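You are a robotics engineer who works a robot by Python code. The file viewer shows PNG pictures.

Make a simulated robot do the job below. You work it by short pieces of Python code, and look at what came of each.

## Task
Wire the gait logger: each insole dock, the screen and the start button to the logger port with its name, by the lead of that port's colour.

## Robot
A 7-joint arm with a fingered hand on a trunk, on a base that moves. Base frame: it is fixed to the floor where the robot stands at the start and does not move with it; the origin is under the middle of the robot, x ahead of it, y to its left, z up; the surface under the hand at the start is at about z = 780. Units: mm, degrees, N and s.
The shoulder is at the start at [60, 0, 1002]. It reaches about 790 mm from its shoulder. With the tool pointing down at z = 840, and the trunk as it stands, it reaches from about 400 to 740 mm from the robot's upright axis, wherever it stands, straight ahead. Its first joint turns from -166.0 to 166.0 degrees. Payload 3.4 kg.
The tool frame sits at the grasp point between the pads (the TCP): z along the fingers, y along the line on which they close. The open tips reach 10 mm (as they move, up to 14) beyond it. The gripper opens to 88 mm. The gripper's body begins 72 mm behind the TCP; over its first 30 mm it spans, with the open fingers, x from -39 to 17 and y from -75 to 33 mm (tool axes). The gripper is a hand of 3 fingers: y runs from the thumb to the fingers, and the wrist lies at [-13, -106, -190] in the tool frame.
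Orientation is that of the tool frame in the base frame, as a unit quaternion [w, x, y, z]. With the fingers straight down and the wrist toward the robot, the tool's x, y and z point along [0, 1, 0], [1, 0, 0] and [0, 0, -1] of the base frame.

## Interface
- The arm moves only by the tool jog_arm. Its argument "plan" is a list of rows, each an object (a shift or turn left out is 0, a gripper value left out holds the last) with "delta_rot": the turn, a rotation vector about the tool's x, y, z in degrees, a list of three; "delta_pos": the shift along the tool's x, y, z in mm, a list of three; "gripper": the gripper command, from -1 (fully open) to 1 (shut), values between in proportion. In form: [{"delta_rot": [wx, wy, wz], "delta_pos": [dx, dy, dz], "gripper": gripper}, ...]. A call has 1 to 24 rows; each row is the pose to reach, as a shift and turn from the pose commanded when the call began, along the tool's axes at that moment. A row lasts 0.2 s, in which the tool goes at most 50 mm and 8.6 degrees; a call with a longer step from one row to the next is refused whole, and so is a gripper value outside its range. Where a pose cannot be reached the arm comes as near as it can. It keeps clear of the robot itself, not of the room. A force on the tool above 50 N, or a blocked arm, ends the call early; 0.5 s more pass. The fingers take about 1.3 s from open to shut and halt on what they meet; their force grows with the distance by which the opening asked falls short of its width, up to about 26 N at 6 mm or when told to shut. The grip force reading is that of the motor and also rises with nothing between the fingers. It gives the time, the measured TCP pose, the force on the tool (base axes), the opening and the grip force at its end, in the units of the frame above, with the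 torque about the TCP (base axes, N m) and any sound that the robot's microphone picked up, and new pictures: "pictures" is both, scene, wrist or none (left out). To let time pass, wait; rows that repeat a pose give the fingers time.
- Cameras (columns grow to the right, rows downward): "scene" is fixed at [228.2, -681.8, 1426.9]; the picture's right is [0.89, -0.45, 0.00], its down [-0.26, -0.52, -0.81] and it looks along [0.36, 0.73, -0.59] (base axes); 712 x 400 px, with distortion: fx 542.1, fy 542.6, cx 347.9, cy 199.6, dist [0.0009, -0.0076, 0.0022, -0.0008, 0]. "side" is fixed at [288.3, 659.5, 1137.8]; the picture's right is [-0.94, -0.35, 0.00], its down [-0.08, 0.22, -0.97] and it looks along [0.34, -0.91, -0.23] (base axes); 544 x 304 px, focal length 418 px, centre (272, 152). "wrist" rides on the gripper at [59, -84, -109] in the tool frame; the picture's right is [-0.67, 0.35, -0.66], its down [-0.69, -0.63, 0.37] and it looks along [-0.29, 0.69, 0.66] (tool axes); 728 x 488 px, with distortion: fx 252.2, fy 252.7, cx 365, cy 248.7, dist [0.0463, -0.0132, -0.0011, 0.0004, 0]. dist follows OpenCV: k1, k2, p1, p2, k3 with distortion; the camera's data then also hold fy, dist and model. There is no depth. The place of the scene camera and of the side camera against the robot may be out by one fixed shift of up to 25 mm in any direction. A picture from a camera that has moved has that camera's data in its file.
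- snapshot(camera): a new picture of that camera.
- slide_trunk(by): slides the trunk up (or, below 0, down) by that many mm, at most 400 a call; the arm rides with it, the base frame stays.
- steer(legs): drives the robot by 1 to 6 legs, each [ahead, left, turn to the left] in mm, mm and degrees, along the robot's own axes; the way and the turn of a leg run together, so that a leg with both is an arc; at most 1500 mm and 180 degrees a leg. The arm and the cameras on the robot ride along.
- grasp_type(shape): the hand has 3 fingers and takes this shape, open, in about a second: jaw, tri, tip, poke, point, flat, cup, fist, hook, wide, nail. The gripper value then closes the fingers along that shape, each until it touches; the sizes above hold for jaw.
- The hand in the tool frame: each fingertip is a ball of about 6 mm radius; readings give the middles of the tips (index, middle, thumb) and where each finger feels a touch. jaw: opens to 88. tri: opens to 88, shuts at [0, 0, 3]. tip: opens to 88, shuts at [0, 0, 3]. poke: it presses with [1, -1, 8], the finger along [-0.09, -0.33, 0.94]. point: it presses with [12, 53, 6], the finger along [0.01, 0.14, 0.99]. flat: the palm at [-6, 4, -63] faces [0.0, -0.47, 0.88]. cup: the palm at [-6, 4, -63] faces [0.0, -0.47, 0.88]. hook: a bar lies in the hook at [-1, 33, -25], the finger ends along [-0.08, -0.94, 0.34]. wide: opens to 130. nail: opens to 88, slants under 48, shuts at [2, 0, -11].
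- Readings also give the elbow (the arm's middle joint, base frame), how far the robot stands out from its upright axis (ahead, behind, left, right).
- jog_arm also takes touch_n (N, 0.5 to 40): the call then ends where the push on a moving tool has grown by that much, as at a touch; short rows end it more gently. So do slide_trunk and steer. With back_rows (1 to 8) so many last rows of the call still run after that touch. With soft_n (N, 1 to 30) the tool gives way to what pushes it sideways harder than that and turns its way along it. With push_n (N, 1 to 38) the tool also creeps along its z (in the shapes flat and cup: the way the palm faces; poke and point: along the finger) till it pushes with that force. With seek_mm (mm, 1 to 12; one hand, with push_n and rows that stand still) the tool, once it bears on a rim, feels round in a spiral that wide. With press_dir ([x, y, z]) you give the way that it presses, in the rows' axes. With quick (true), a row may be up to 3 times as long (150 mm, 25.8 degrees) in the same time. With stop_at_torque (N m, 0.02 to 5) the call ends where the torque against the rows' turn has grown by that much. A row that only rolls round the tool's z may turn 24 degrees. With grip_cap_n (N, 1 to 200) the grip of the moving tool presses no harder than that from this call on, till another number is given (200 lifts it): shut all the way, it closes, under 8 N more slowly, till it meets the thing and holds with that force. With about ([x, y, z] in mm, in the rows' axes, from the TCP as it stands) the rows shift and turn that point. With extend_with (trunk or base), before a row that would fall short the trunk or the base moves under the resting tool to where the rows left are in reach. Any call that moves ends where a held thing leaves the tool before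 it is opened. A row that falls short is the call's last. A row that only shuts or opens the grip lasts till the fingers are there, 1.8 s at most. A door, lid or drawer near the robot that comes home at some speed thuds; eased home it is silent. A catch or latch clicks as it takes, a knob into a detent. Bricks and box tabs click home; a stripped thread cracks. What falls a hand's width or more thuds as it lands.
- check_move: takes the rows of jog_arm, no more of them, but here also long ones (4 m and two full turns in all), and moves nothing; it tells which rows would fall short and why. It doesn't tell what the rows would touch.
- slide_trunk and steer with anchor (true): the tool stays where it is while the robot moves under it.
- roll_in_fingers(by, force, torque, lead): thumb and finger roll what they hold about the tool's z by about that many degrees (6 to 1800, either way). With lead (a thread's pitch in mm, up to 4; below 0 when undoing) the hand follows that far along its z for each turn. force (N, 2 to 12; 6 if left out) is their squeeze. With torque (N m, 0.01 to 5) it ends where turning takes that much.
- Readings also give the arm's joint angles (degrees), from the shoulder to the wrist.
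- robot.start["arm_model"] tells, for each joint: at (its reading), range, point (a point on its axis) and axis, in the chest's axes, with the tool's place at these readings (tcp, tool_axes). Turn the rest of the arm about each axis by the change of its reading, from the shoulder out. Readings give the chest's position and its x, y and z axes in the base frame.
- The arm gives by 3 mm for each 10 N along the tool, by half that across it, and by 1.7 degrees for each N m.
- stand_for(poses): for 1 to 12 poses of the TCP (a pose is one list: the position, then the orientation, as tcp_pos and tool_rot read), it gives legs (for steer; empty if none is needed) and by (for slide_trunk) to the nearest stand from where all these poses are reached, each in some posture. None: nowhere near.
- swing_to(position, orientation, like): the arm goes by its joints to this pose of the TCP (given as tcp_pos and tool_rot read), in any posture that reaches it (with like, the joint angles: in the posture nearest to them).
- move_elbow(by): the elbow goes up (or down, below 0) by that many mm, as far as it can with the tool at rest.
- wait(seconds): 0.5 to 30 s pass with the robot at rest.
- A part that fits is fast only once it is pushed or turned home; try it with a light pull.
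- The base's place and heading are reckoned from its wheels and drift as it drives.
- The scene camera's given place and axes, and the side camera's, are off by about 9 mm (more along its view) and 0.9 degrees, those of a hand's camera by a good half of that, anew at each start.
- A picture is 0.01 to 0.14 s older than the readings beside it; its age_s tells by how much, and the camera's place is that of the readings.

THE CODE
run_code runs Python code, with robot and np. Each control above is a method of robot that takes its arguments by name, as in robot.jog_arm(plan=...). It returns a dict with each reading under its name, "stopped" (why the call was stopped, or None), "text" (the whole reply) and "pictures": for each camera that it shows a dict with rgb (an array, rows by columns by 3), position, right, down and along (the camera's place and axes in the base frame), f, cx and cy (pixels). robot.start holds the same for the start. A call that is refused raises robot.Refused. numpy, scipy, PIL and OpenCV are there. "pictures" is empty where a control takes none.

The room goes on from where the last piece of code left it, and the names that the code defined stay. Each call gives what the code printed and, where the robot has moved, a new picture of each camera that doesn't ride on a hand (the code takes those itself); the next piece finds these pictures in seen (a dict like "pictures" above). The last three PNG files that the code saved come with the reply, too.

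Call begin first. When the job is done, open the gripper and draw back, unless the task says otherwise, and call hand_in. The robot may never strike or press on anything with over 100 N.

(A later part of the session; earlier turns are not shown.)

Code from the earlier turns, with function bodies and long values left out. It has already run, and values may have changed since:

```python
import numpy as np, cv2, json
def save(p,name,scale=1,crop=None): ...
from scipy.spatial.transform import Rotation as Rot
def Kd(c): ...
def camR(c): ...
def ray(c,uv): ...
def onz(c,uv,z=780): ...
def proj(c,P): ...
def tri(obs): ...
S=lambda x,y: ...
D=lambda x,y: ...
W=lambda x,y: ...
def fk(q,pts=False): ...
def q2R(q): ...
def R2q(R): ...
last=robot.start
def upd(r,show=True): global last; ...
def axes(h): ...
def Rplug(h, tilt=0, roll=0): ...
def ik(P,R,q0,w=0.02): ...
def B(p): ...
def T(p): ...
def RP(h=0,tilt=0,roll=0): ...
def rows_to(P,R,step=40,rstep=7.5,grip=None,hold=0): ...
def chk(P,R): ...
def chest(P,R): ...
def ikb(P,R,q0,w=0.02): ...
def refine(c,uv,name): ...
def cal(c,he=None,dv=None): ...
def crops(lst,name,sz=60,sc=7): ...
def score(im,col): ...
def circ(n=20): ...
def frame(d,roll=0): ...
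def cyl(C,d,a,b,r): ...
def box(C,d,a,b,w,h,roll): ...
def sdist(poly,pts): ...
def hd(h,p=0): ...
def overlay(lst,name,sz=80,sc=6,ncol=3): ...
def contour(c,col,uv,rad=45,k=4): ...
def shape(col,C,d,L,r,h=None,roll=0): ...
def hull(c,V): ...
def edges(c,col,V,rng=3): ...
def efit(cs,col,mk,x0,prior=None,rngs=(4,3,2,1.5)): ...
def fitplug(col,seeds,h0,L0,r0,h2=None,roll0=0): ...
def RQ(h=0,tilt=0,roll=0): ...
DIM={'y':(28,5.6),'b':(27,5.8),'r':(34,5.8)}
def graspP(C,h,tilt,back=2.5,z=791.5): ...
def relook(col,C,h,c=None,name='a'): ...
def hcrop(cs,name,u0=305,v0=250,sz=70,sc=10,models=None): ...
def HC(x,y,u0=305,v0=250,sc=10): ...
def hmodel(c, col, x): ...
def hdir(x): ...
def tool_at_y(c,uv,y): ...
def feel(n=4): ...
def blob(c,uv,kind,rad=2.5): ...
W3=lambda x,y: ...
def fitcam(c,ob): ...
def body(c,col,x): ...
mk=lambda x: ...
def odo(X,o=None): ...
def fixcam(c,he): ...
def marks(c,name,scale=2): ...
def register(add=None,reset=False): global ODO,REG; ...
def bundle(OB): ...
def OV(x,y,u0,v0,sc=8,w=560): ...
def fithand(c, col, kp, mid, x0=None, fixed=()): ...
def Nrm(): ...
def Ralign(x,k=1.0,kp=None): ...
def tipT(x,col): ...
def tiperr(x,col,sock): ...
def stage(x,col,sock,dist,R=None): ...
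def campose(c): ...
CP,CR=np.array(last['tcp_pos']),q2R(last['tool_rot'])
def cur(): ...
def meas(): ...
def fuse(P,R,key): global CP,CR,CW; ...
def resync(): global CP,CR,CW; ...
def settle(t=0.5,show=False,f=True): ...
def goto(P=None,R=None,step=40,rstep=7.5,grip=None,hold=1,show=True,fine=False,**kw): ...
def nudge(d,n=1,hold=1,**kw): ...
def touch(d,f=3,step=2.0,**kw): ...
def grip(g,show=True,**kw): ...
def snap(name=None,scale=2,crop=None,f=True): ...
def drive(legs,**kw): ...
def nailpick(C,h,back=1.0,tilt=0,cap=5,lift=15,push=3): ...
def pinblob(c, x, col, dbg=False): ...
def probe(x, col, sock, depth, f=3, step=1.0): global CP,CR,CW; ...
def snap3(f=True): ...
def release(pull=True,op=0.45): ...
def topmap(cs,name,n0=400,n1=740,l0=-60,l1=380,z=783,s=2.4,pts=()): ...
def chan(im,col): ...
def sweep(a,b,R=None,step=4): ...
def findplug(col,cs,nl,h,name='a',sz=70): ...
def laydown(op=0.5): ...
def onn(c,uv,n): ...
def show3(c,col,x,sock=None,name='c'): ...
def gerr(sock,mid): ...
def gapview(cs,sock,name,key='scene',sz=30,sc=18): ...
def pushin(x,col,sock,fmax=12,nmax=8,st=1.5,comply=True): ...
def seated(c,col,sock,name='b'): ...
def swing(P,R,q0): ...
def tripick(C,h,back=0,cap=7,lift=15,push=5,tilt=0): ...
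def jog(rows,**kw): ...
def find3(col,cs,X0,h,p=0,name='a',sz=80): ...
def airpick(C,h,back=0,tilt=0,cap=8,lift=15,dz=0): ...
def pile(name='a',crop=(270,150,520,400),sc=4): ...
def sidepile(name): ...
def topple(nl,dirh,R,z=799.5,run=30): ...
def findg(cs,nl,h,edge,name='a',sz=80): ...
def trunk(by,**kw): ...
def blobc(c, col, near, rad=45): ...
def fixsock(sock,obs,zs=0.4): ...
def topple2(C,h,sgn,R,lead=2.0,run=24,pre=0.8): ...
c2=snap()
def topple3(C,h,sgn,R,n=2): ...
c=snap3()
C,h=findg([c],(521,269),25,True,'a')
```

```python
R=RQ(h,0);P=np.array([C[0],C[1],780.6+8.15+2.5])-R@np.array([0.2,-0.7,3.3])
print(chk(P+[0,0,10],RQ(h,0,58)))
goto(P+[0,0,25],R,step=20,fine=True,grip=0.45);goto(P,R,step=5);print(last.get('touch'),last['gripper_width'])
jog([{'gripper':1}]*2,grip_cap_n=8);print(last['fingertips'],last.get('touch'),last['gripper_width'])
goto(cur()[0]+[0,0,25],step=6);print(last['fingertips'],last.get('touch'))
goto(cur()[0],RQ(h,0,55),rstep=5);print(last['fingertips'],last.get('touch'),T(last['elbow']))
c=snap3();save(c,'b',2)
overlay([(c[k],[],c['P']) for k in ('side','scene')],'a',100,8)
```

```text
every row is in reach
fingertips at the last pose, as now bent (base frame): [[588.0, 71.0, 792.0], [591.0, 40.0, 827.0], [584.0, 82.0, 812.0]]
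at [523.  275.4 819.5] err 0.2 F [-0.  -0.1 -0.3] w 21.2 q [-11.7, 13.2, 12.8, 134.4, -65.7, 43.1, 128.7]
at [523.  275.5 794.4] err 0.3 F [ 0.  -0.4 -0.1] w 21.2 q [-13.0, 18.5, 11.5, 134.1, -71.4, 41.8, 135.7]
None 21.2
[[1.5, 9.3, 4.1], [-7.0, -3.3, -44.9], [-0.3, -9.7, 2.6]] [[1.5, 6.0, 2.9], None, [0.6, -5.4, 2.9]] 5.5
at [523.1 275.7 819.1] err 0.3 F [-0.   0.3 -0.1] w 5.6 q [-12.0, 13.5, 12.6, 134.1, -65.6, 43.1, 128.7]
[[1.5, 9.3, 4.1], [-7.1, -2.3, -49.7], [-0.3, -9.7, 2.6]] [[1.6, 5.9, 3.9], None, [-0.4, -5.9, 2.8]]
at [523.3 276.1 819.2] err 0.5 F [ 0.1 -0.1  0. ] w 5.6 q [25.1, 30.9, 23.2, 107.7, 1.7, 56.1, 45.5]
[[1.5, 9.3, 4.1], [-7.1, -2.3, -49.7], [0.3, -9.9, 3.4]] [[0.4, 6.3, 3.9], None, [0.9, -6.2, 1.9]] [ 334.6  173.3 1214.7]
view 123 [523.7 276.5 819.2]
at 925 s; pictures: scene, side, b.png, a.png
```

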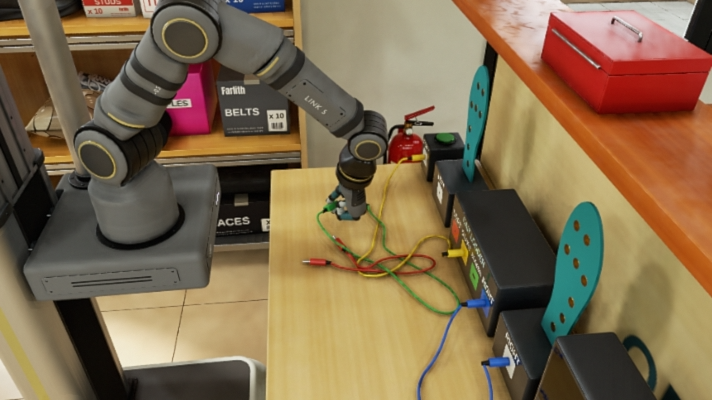

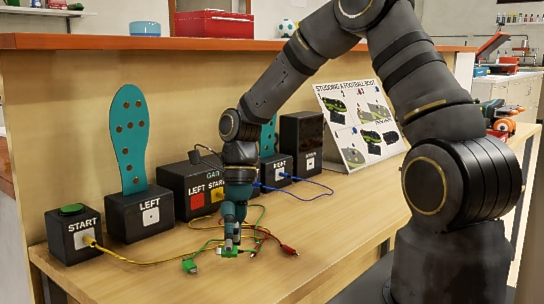

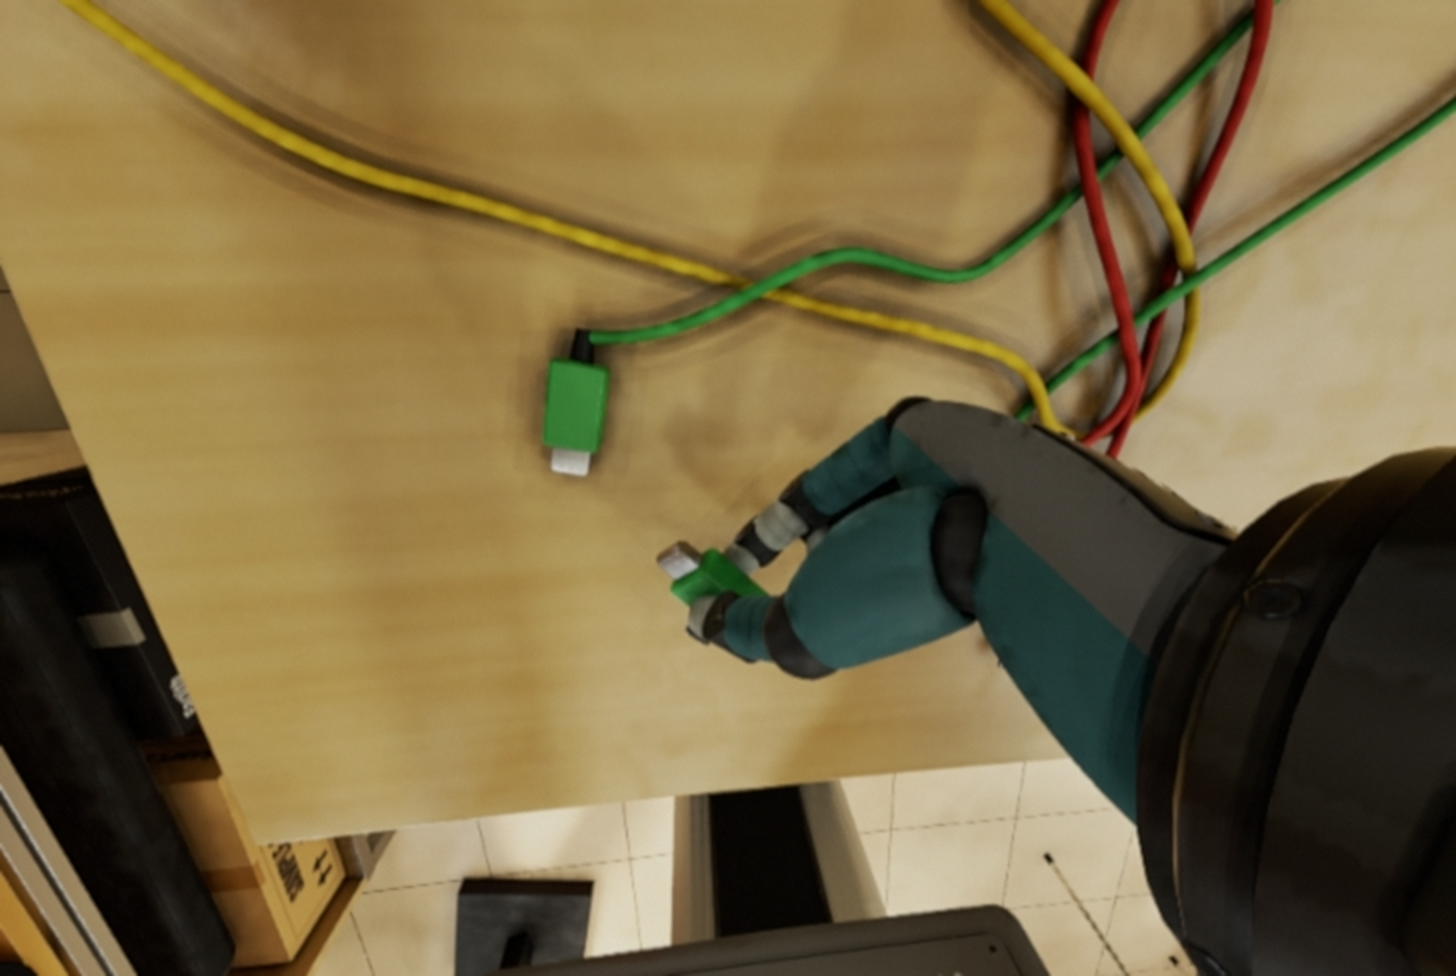

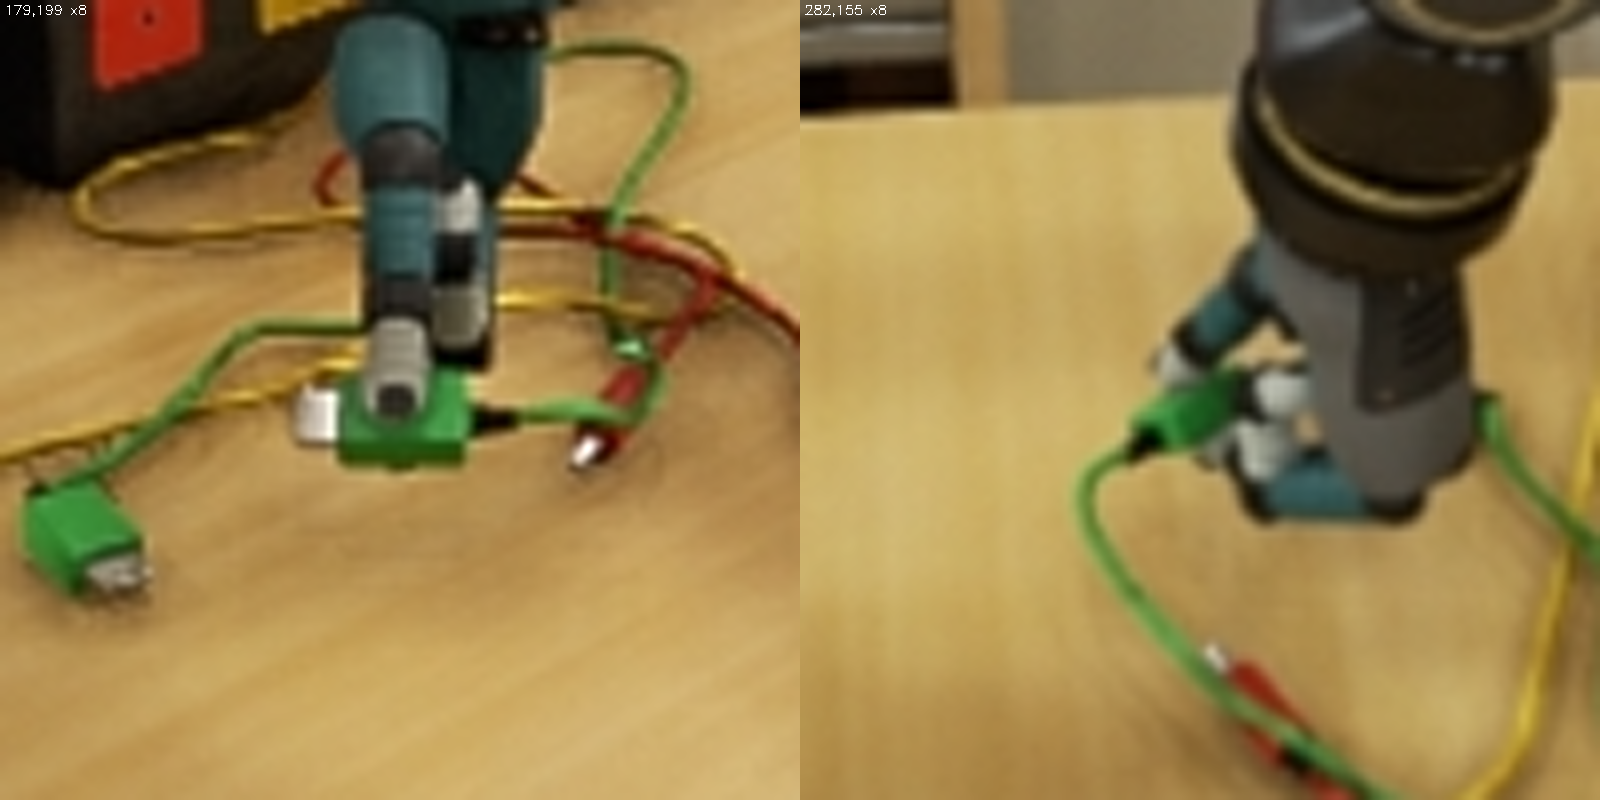

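```python
nudge([0,0,-10],3,1,touch_n=1.5)
touch([0,0,-18],1.5,1.0);print(last.get('touch'),last['fingertips'])
nudge([0,0,3.0]);grip(0.62);settle();print(T(last['mean force']),last['fingertips'],last.get('touch'))
s1=snap3()
d=hd(h-90);nudge(T(d*12),5,1);print(T(last['ft_force']));s2=snap3()
nudge(T(d*12)+[0,0,3],4,1);s3=snap3()
nudge(T(d*5)+[0,0,40],3,1);settle(1.0);s4=snap3()
overlay([(s[k],[],C) for k in ('side','scene') for s in(s1,s2,s3,s4)],'a',56,7,4);save(s4,'b',2)
```

```text
touch [524.6 276.5 795.6] F [-0.4 -0.9  0.8] stop stopped in row 15: the force on the tool changed by as much 
[[0.9, 5.4, 3.3], None, [0.9, -6.9, 2.8]] [[1.5, 9.3, 4.1], [-7.1, -2.3, -49.7], [0.1, -10.4, 3.1]]
grip 16.6 0.0 None
[-0.5  0.3  1.6] [[0.9, 12.3, 2.7], [-7.1, -2.3, -49.7], [0.0, -16.1, 3.2]] [[2.9, 19.7, 5.6], None, None]
view 124 [523.2 276.5 799.1]
[-1.8  0.4  3.3]
view 125 [531.2 267.7 799.3]
view 126 [539.1 258.5 802. ]
view 127 [543.1 254.5 840.9]
at 940 s; pictures: scene, side, a.png, b.png
```

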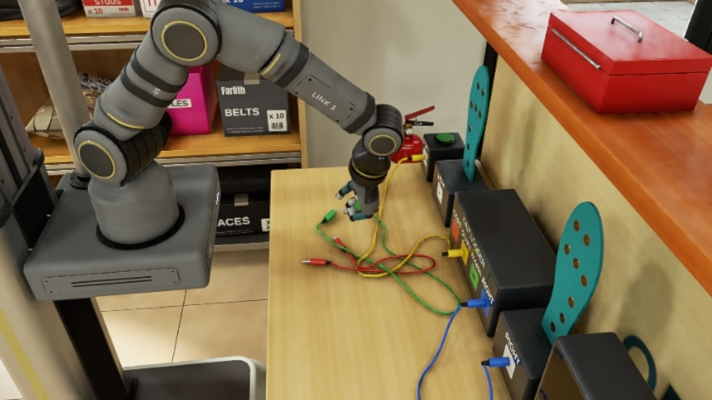

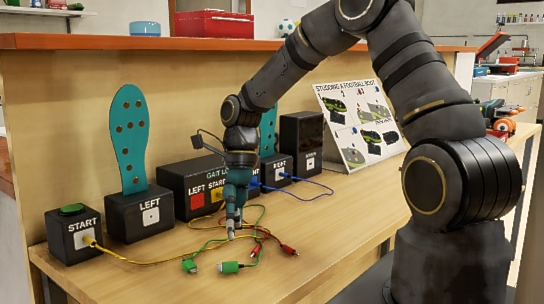

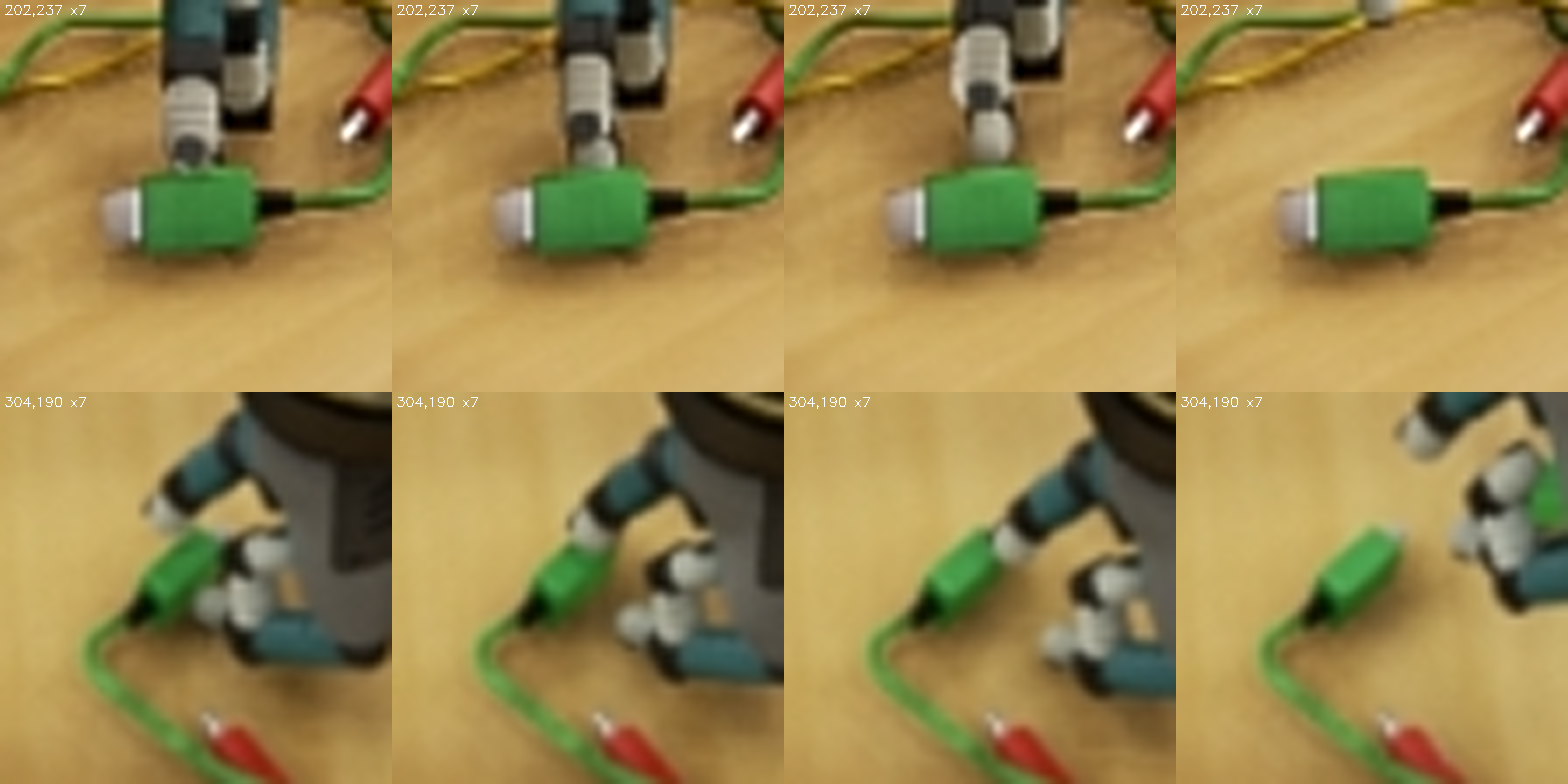

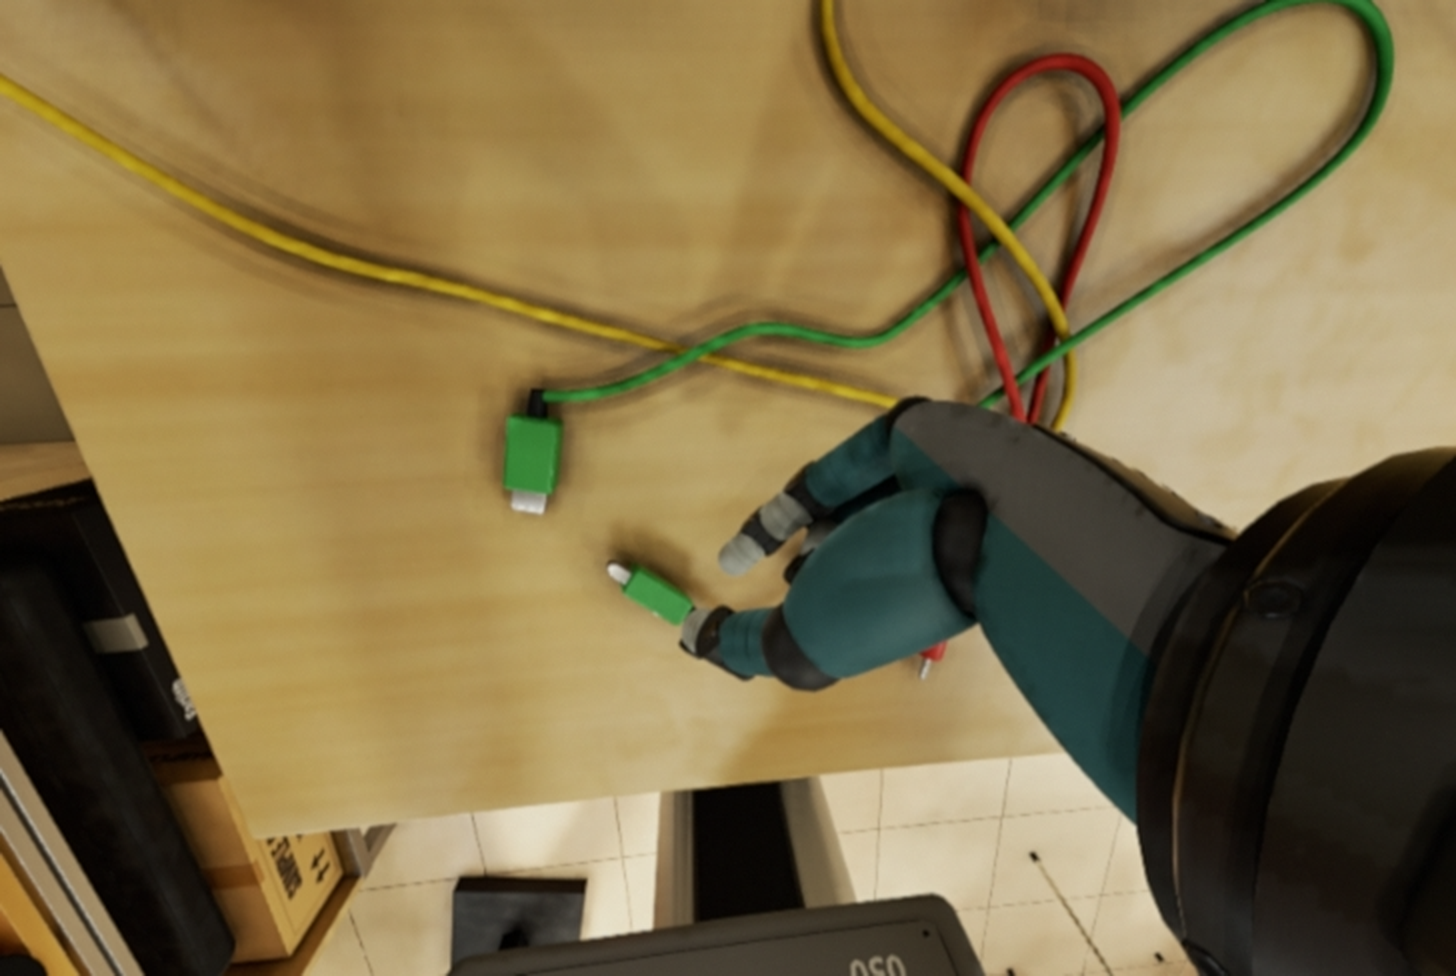

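```python
def fitg(cs,X,h,roll,p=0,name='a',sz=70,rngs=(5,4,3,2,1.5),extra=()):
    L,w,t=DIM['g'];cs2=[cal(c) for c in cs]
    dv=lambda x:hd(x[3])*np.cos(np.radians(x[4]))+np.array([0,0,np.sin(np.radians(x[4]))])
    mk=lambda x:box(x[:3],dv(x),-L/2,L/2,w,t,x[5])
    x,m=efit(cs2,'g',mk,[*X,h,p,roll],rngs=rngs);print('C',T(x[:3]),'h,p,roll',x[3:].round(1),round(m,2),'low',mk(x)[:,2].min().round(1))
    overlay([(c,[mk(x),box(x[:3],dv(x),L/2,L/2+10,12,4.5,x[5])],x[:3]) for c in cs2+list(extra)],name,sz,560//sz);return x
goto(B([520,262,850]),RQ(40,0),step=25);c1=snap()
goto(B([540,285,850]),RQ(-10,10),step=25);c2=snap3()
xg=fitg([s4,c1,c2],B([521,279,789]),40,85,extra=[c2['side'],c2['scene']])
settle(20);c3=snap3()
overlay([(cal(s),[],xg[:3]) for s in(c2,c3)]+[(s['side'],[],xg[:3]) for s in(c2,c3)],'b',60,7,4)
```

```text
at [519.7 261.6 850.8] err 0.9 F [0.1 0.3 0.1] w 14.1 q [-3.9, 5.3, 17.6, 135.8, -59.1, 43.3, 117.8]
view 128 [519.8 261.3 851.1]
at [539.7 285.1 849.7] err 0.5 F [0.  0.3 0.1] w 14.1 q [-11.8, 23.1, 16.4, 113.7, -43.2, 70.4, 156.4]
view 129 [539.2 285.1 849.1]
C [518.2 280.3 791.7] h,p,roll [ 44.2 -13.5  78.6] 0.3 low 779.7
view 130 [539.2 285.1 849.1]
at 967 s; pictures: scene, side, a.png, b.png
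```

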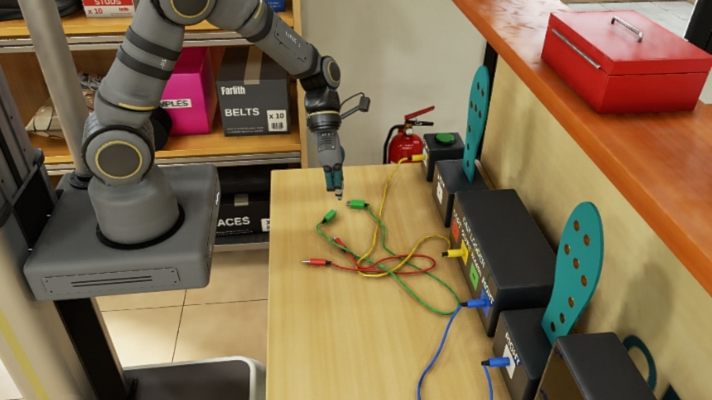

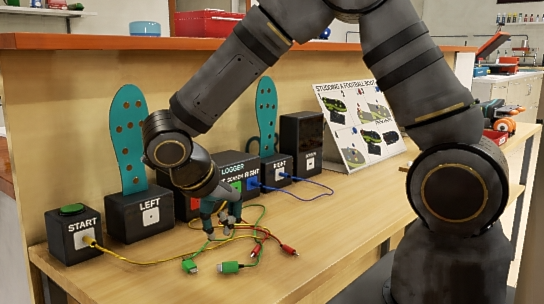

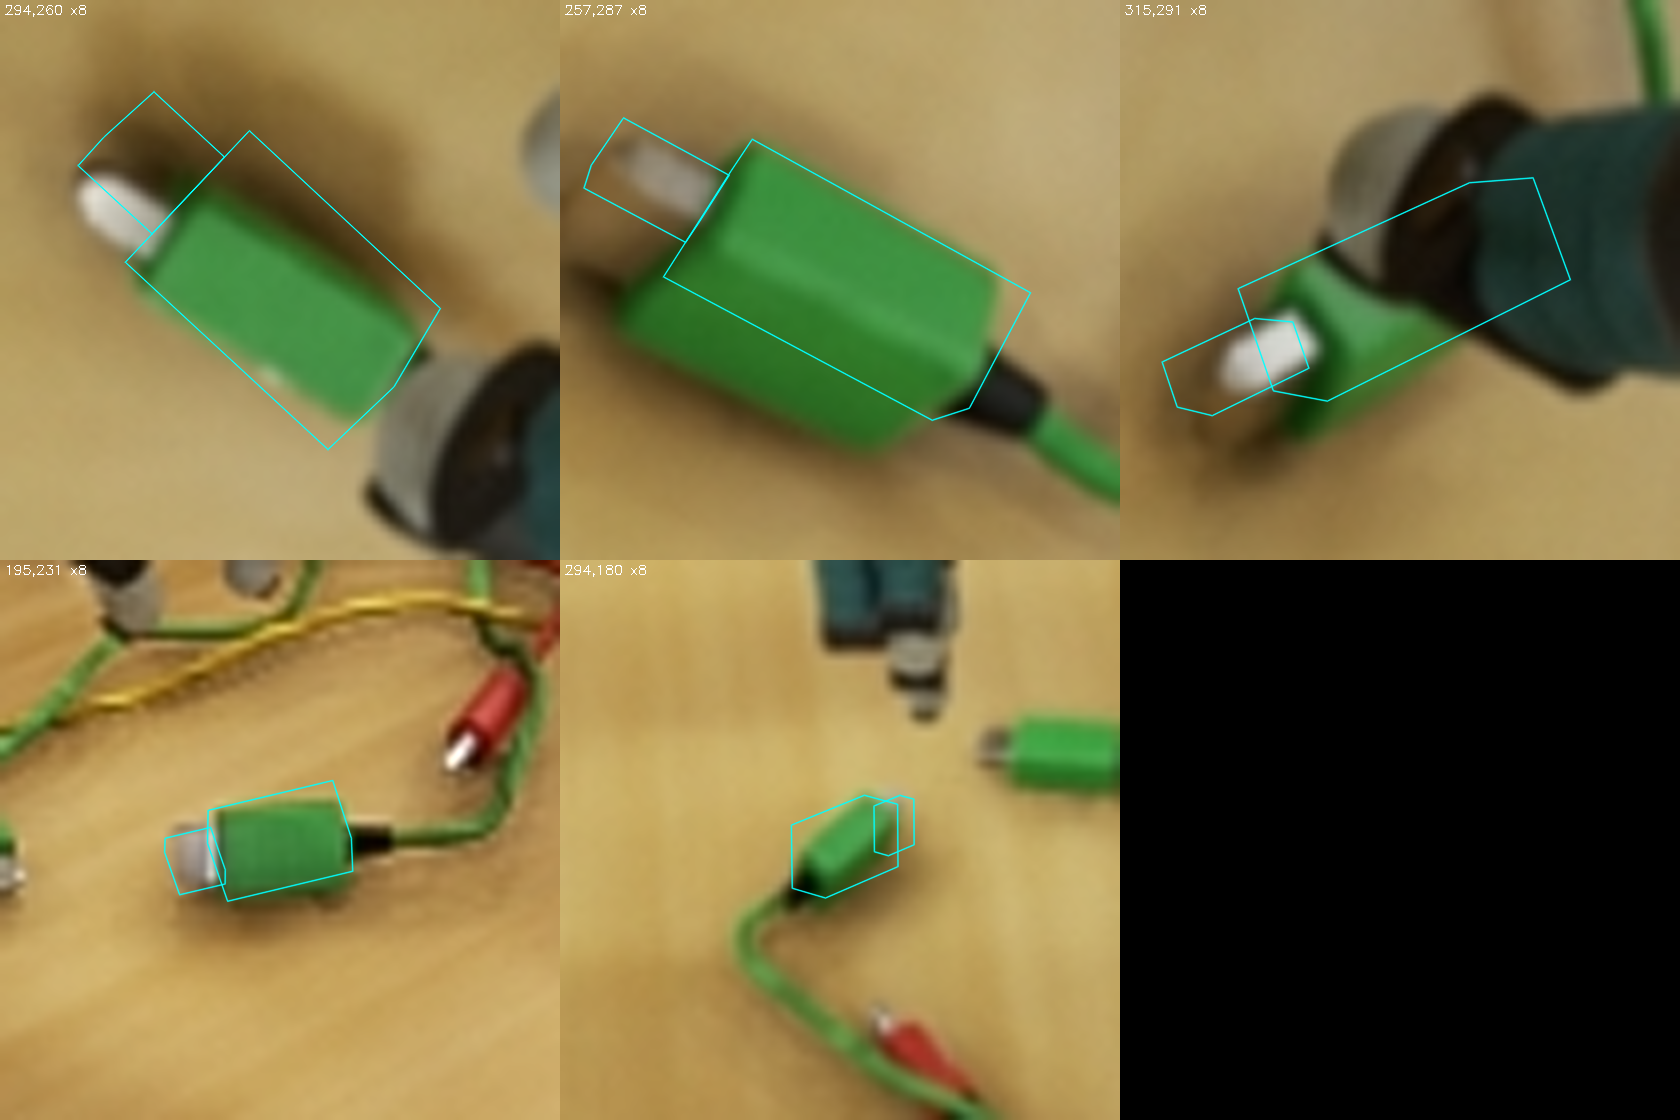

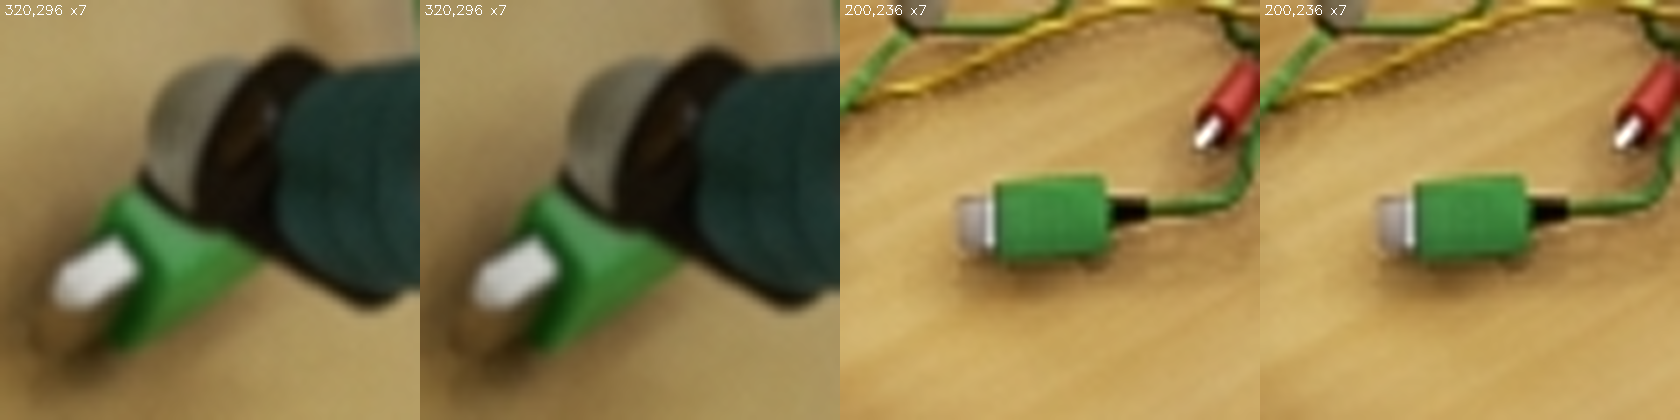

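```python
goto(B([500,255,845]),RQ(75,0),step=25);c4=snap()
xg=fitg([c1,c4,s4],B([520,279,790.5]),44,112,extra=[c2['side'],c2['scene']],rngs=(3,3,2,1.5))
```

```text
SHORT turn about the tool's z of: [190.0, 0.0]
trunk travel left (down, up): [-478.0, 112.0]
robot x, y, heading: [194.4, 171.6, -20.2]
stands out: [421.0, 277.0, 278.0, 269.0]
chest position: [195.9, 171.5, 1005.3]
chest axes: [[0.9376, -0.3476, 0.0006], [0.3476, 0.9376, -0.0006], [-0.0003, 0.0008, 1.0]]
STOP time_s: 969.3
tcp_pos: [568.2, 62.5, 846.4]
tool_rot: [0.004, 0.939, 0.344, 0.015]
ft_force: [0.5, -0.4, -0.2]
torque: [0.02, 0.02, 0.03]
gripper_width: 14.1
finger_force: 0.0
shape: tip
fingertips: [[1.1, 14.3, 3.9], [-7.1, -3.4, -40.5], [0.1, -14.2, 3.1]]
joint angles: [-4.5, -2.2, 12.4, 146.7, -76.5, 25.9, 115.3]
elbow: [276.3, 148.3, 1266.9]
out of reach, approached as far as the arm can: row 11 (row 11: joint 4 at its end (1 is at the shoulder); short by 6.0 mm and 7.0 degrees)
joints allow a turn about the tool's z of: [190.0, 0.0]
trunk travel left (down, up): [-478.0, 112.0]
robot x, y, heading: [194.4, 171.6, -20.2]
stands out: [421.0, 277.0, 278.0, 269.0]
chest position: [195.9, 171.5, 1005.3]
chest axes: [[0.9376, -0.3476, 0.0006], [0.3476, 0.9376, -0.0006], [-0.0003, 0.0008, 1.0]]
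view 131 [508.4 260.3 846.6]
C [518.3 280.3 789.3] h,p,roll [ 50.4   0.4 110.3] 0.24 low 779.7
at 970 s; pictures: scene, side, a.png
```

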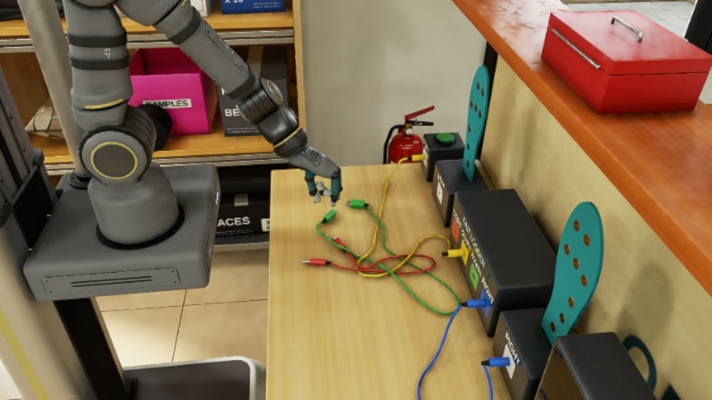

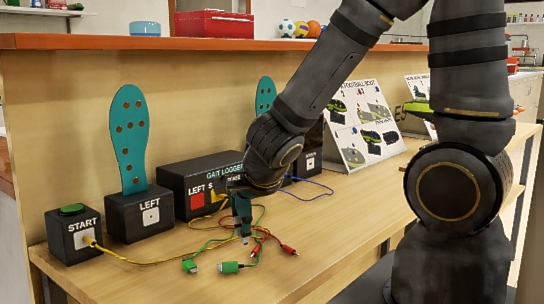

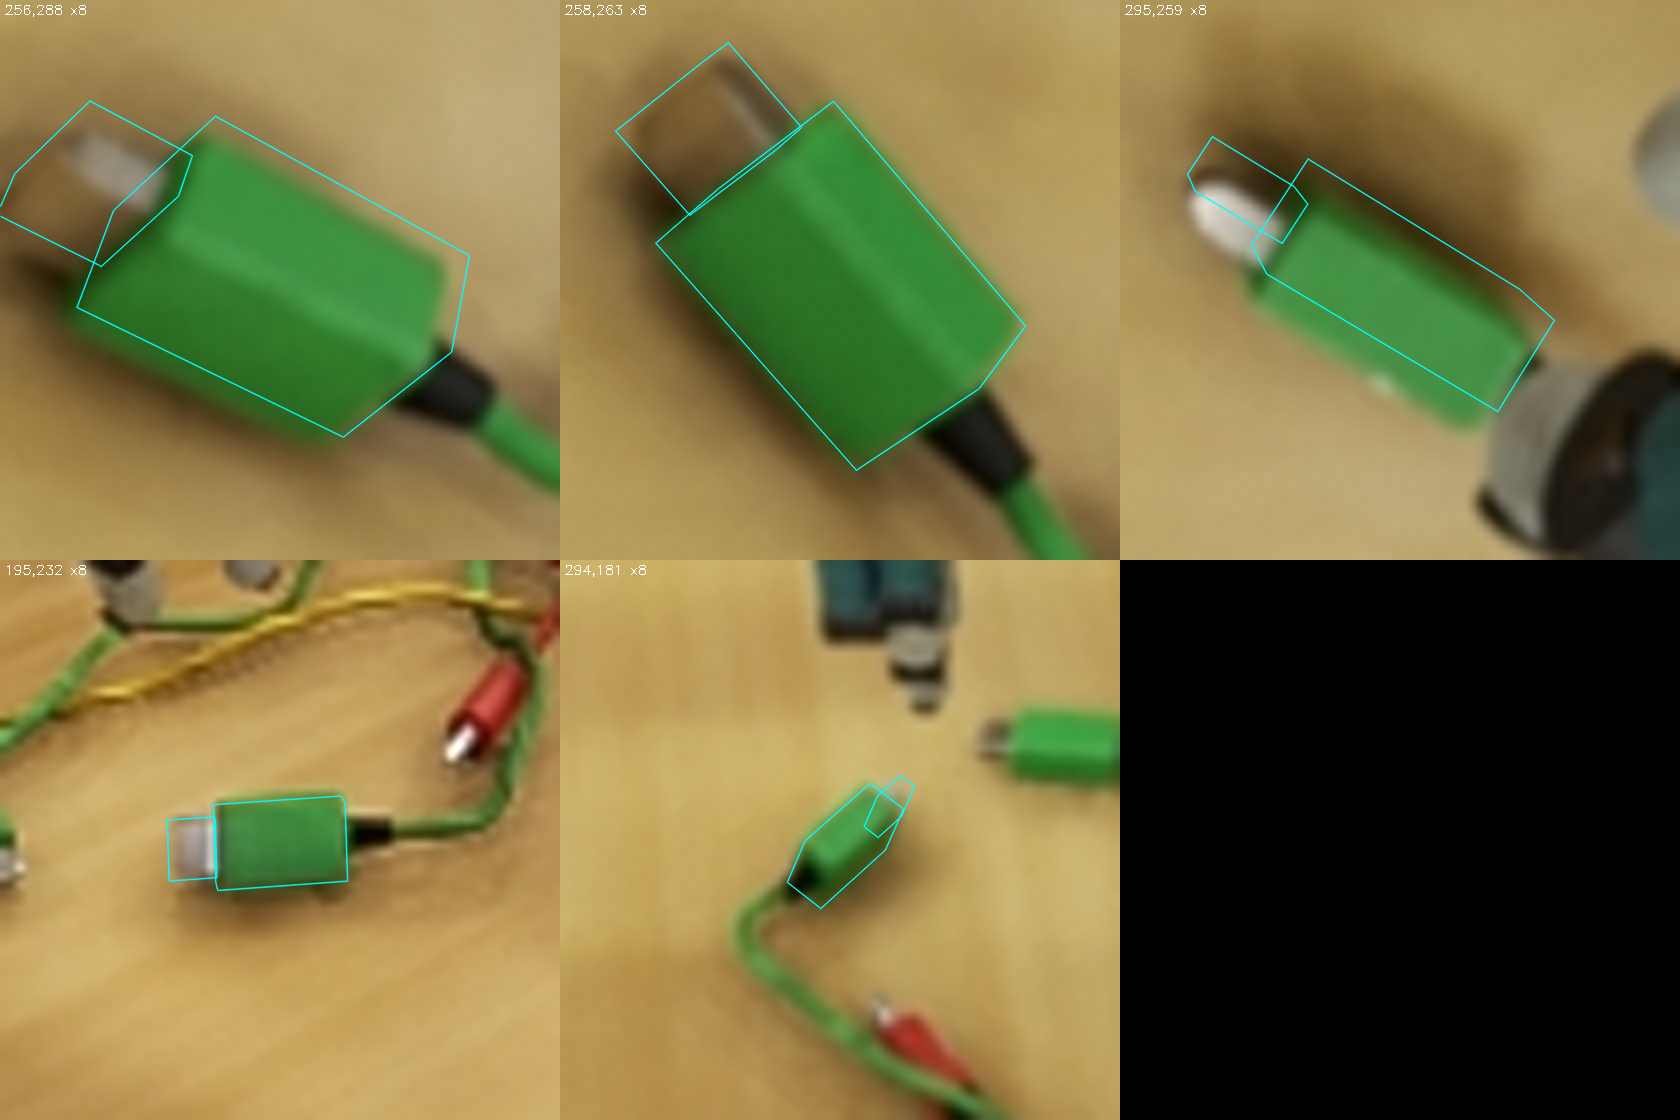

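```python
goto(B([520,278,850]),RQ(45,0,20),step=25,grip=0.45)
def chkpath(poses):
    P0,R0=cur();rows=[]
    for P,R in poses: rows.append({'delta_pos':(R0.T@(P-P0)).tolist(),'delta_rot':np.degrees(Rot.from_matrix(R0.T@R).as_rotvec()).tolist()})
    return robot.check_move(plan=rows)['text']
print(chkpath([(B([520,278,795]),RQ(50,0,20)),(B([520,278,830]),RQ(30,0,50)),(B([520,275,865]),RQ(10,0,80)),(B([520,275,870]),RQ(10,0,115))]))
c5=snap();xg=fitg([c1,c4,c5],xg[:3],50,112,rngs=(3,3,2,1.5))
```

```text
at [519.7 278.  849.6] err 0.4 F [-0.1  0.1 -0.2] w 19.6 q [-1.1, 7.6, 10.9, 127.6, -25.6, 38.5, 76.6]
every row is in reach
fingertips at the last pose, as now bent (base frame): [[588.0, 82.0, 857.0], [571.0, 36.0, 856.0], [584.0, 67.0, 889.0]]
view 132 [519.7 278.  849.4]
C [517.5 281.3 791.4] h,p,roll [ 49.6  -0.5 107.7] 0.16 low 781.9
at 972 s; pictures: scene, side, a.png
```

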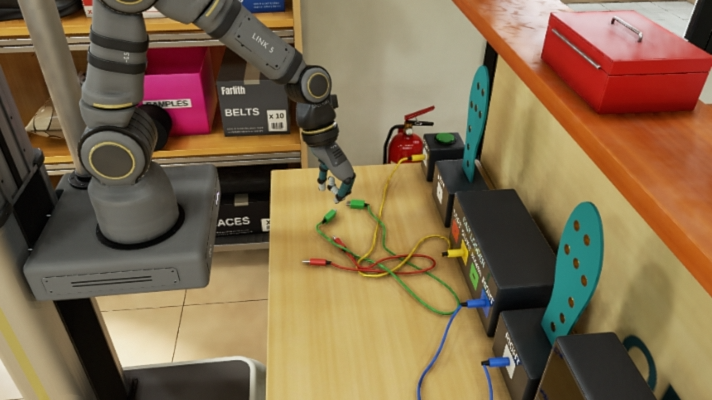

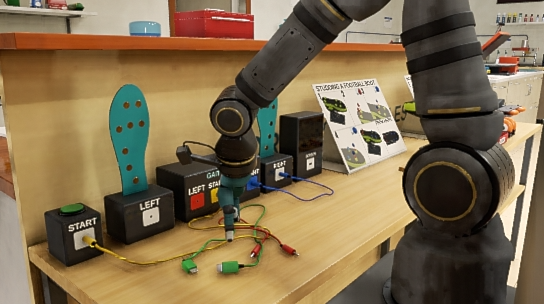

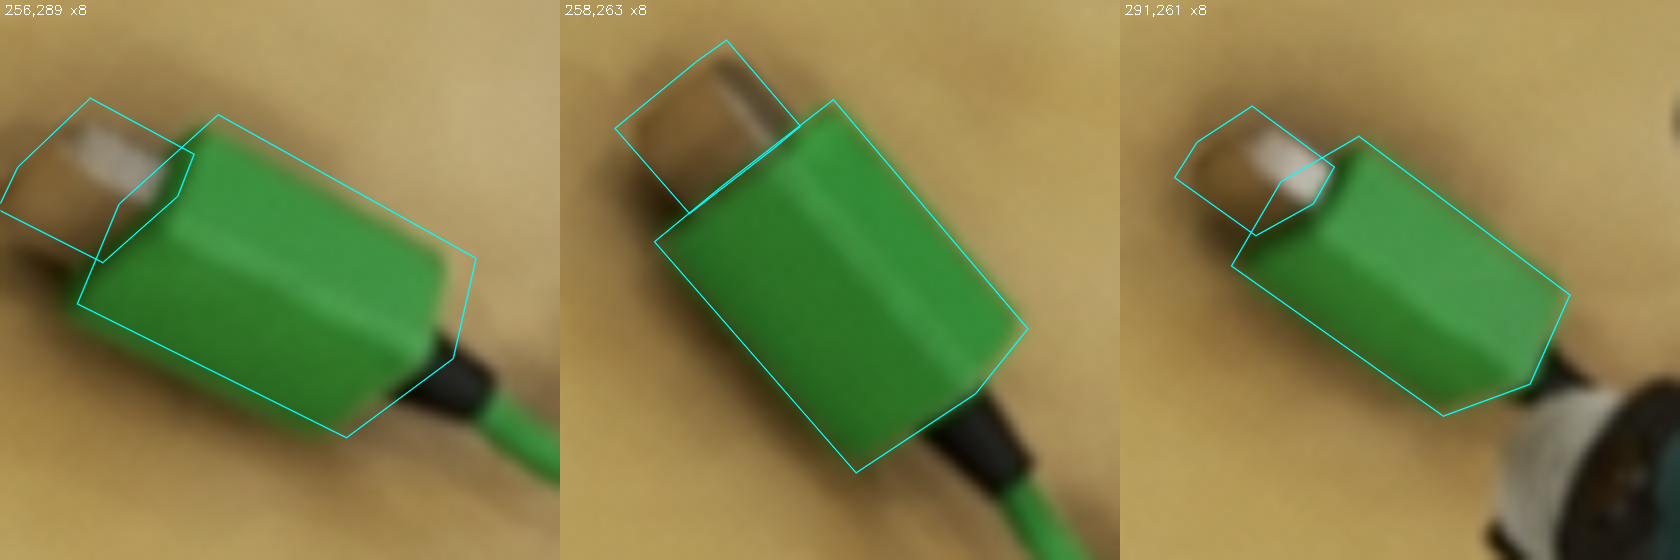

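```python
h=50;C=B([518,280.8,790.3]);R=RQ(h,0,18);P=C-R@np.array([0.2,-0.5,3.3+2.5])
goto(P-R[:,2]*22,R,step=20,fine=True,grip=0.42);goto(P,R,step=5);print(last.get('touch'),last['gripper_width'])
jog([{'gripper':1}]*2,grip_cap_n=8);print(last['fingertips'],last.get('touch'),last['gripper_width'])
goto(cur()[0]+[0,0,15],step=6)
goto(B([520,272,825]),RQ(30,0,55),rstep=5,step=10)
goto(B([520,268,845]),RQ(15,0,85),rstep=5,step=10);s1=snap3()
goto(B([520,265,868]),RQ(10,0,115),rstep=5,step=10);print(last['fingertips'],last.get('touch'),T(last['elbow']))
settle(8)
c=snap3();save(c,'b',2)
overlay([(s[k],[],s['P']) for s in (s1,c) for k in ('side','scene')],'a',130,5,2)
```

```text
at [524.8 274.9 815.9] err 0.7 F [ 0.2 -0.2  0.1] w 21.1 q [-2.5, 12.8, 9.2, 129.4, -34.4, 30.4, 80.3]
at [519.7 279.1 795.7] err 0.2 F [ 0.1 -0.1  0.2] w 21.1 q [-4.6, 15.2, 7.8, 130.6, -38.2, 27.8, 85.4]
None 21.1
[[1.7, 6.1, 3.4], [-7.0, -3.1, -44.5], [0.2, -11.9, 2.1]] [[0.8, 3.5, 4.2], None, [-0.2, -8.7, 3.0]] 4.3
at [519.8 279.2 810.8] err 0.1 F [ 0.2 -0.  -0.2] w 4.2 q [-3.7, 12.6, 9.0, 130.3, -35.0, 30.2, 82.1]
at [520.4 272.1 825.8] err 0.9 F [-0.   0.3 -0.2] w 4.4 q [23.7, 26.0, 18.3, 112.3, 8.3, 53.7, 48.7]
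at [520.3 268.1 844.8] err 0.4 F [ 0.3  0.4 -0.1] w 4.3 q [39.8, 38.6, 22.2, 106.5, 26.8, 68.5, 39.8]
view 133 [520.3 268.1 845. ]
at [520.4 264.9 868.5] err 0.7 F [ 0.2  0.1 -0.3] w 4.3 q [48.0, 55.1, 24.8, 99.8, 37.3, 84.9, 33.3]
[[1.5, 6.2, 4.0], [-7.3, -2.5, -49.2], [-0.5, -12.9, 3.4]] [[1.3, 2.7, 4.0], None, [-0.1, -9.1, 3.1]] [ 352.2   68.3 1128.8]
view 134 [520.1 264.9 868.8]
at 995 s; pictures: scene, side, b.png, a.png
```

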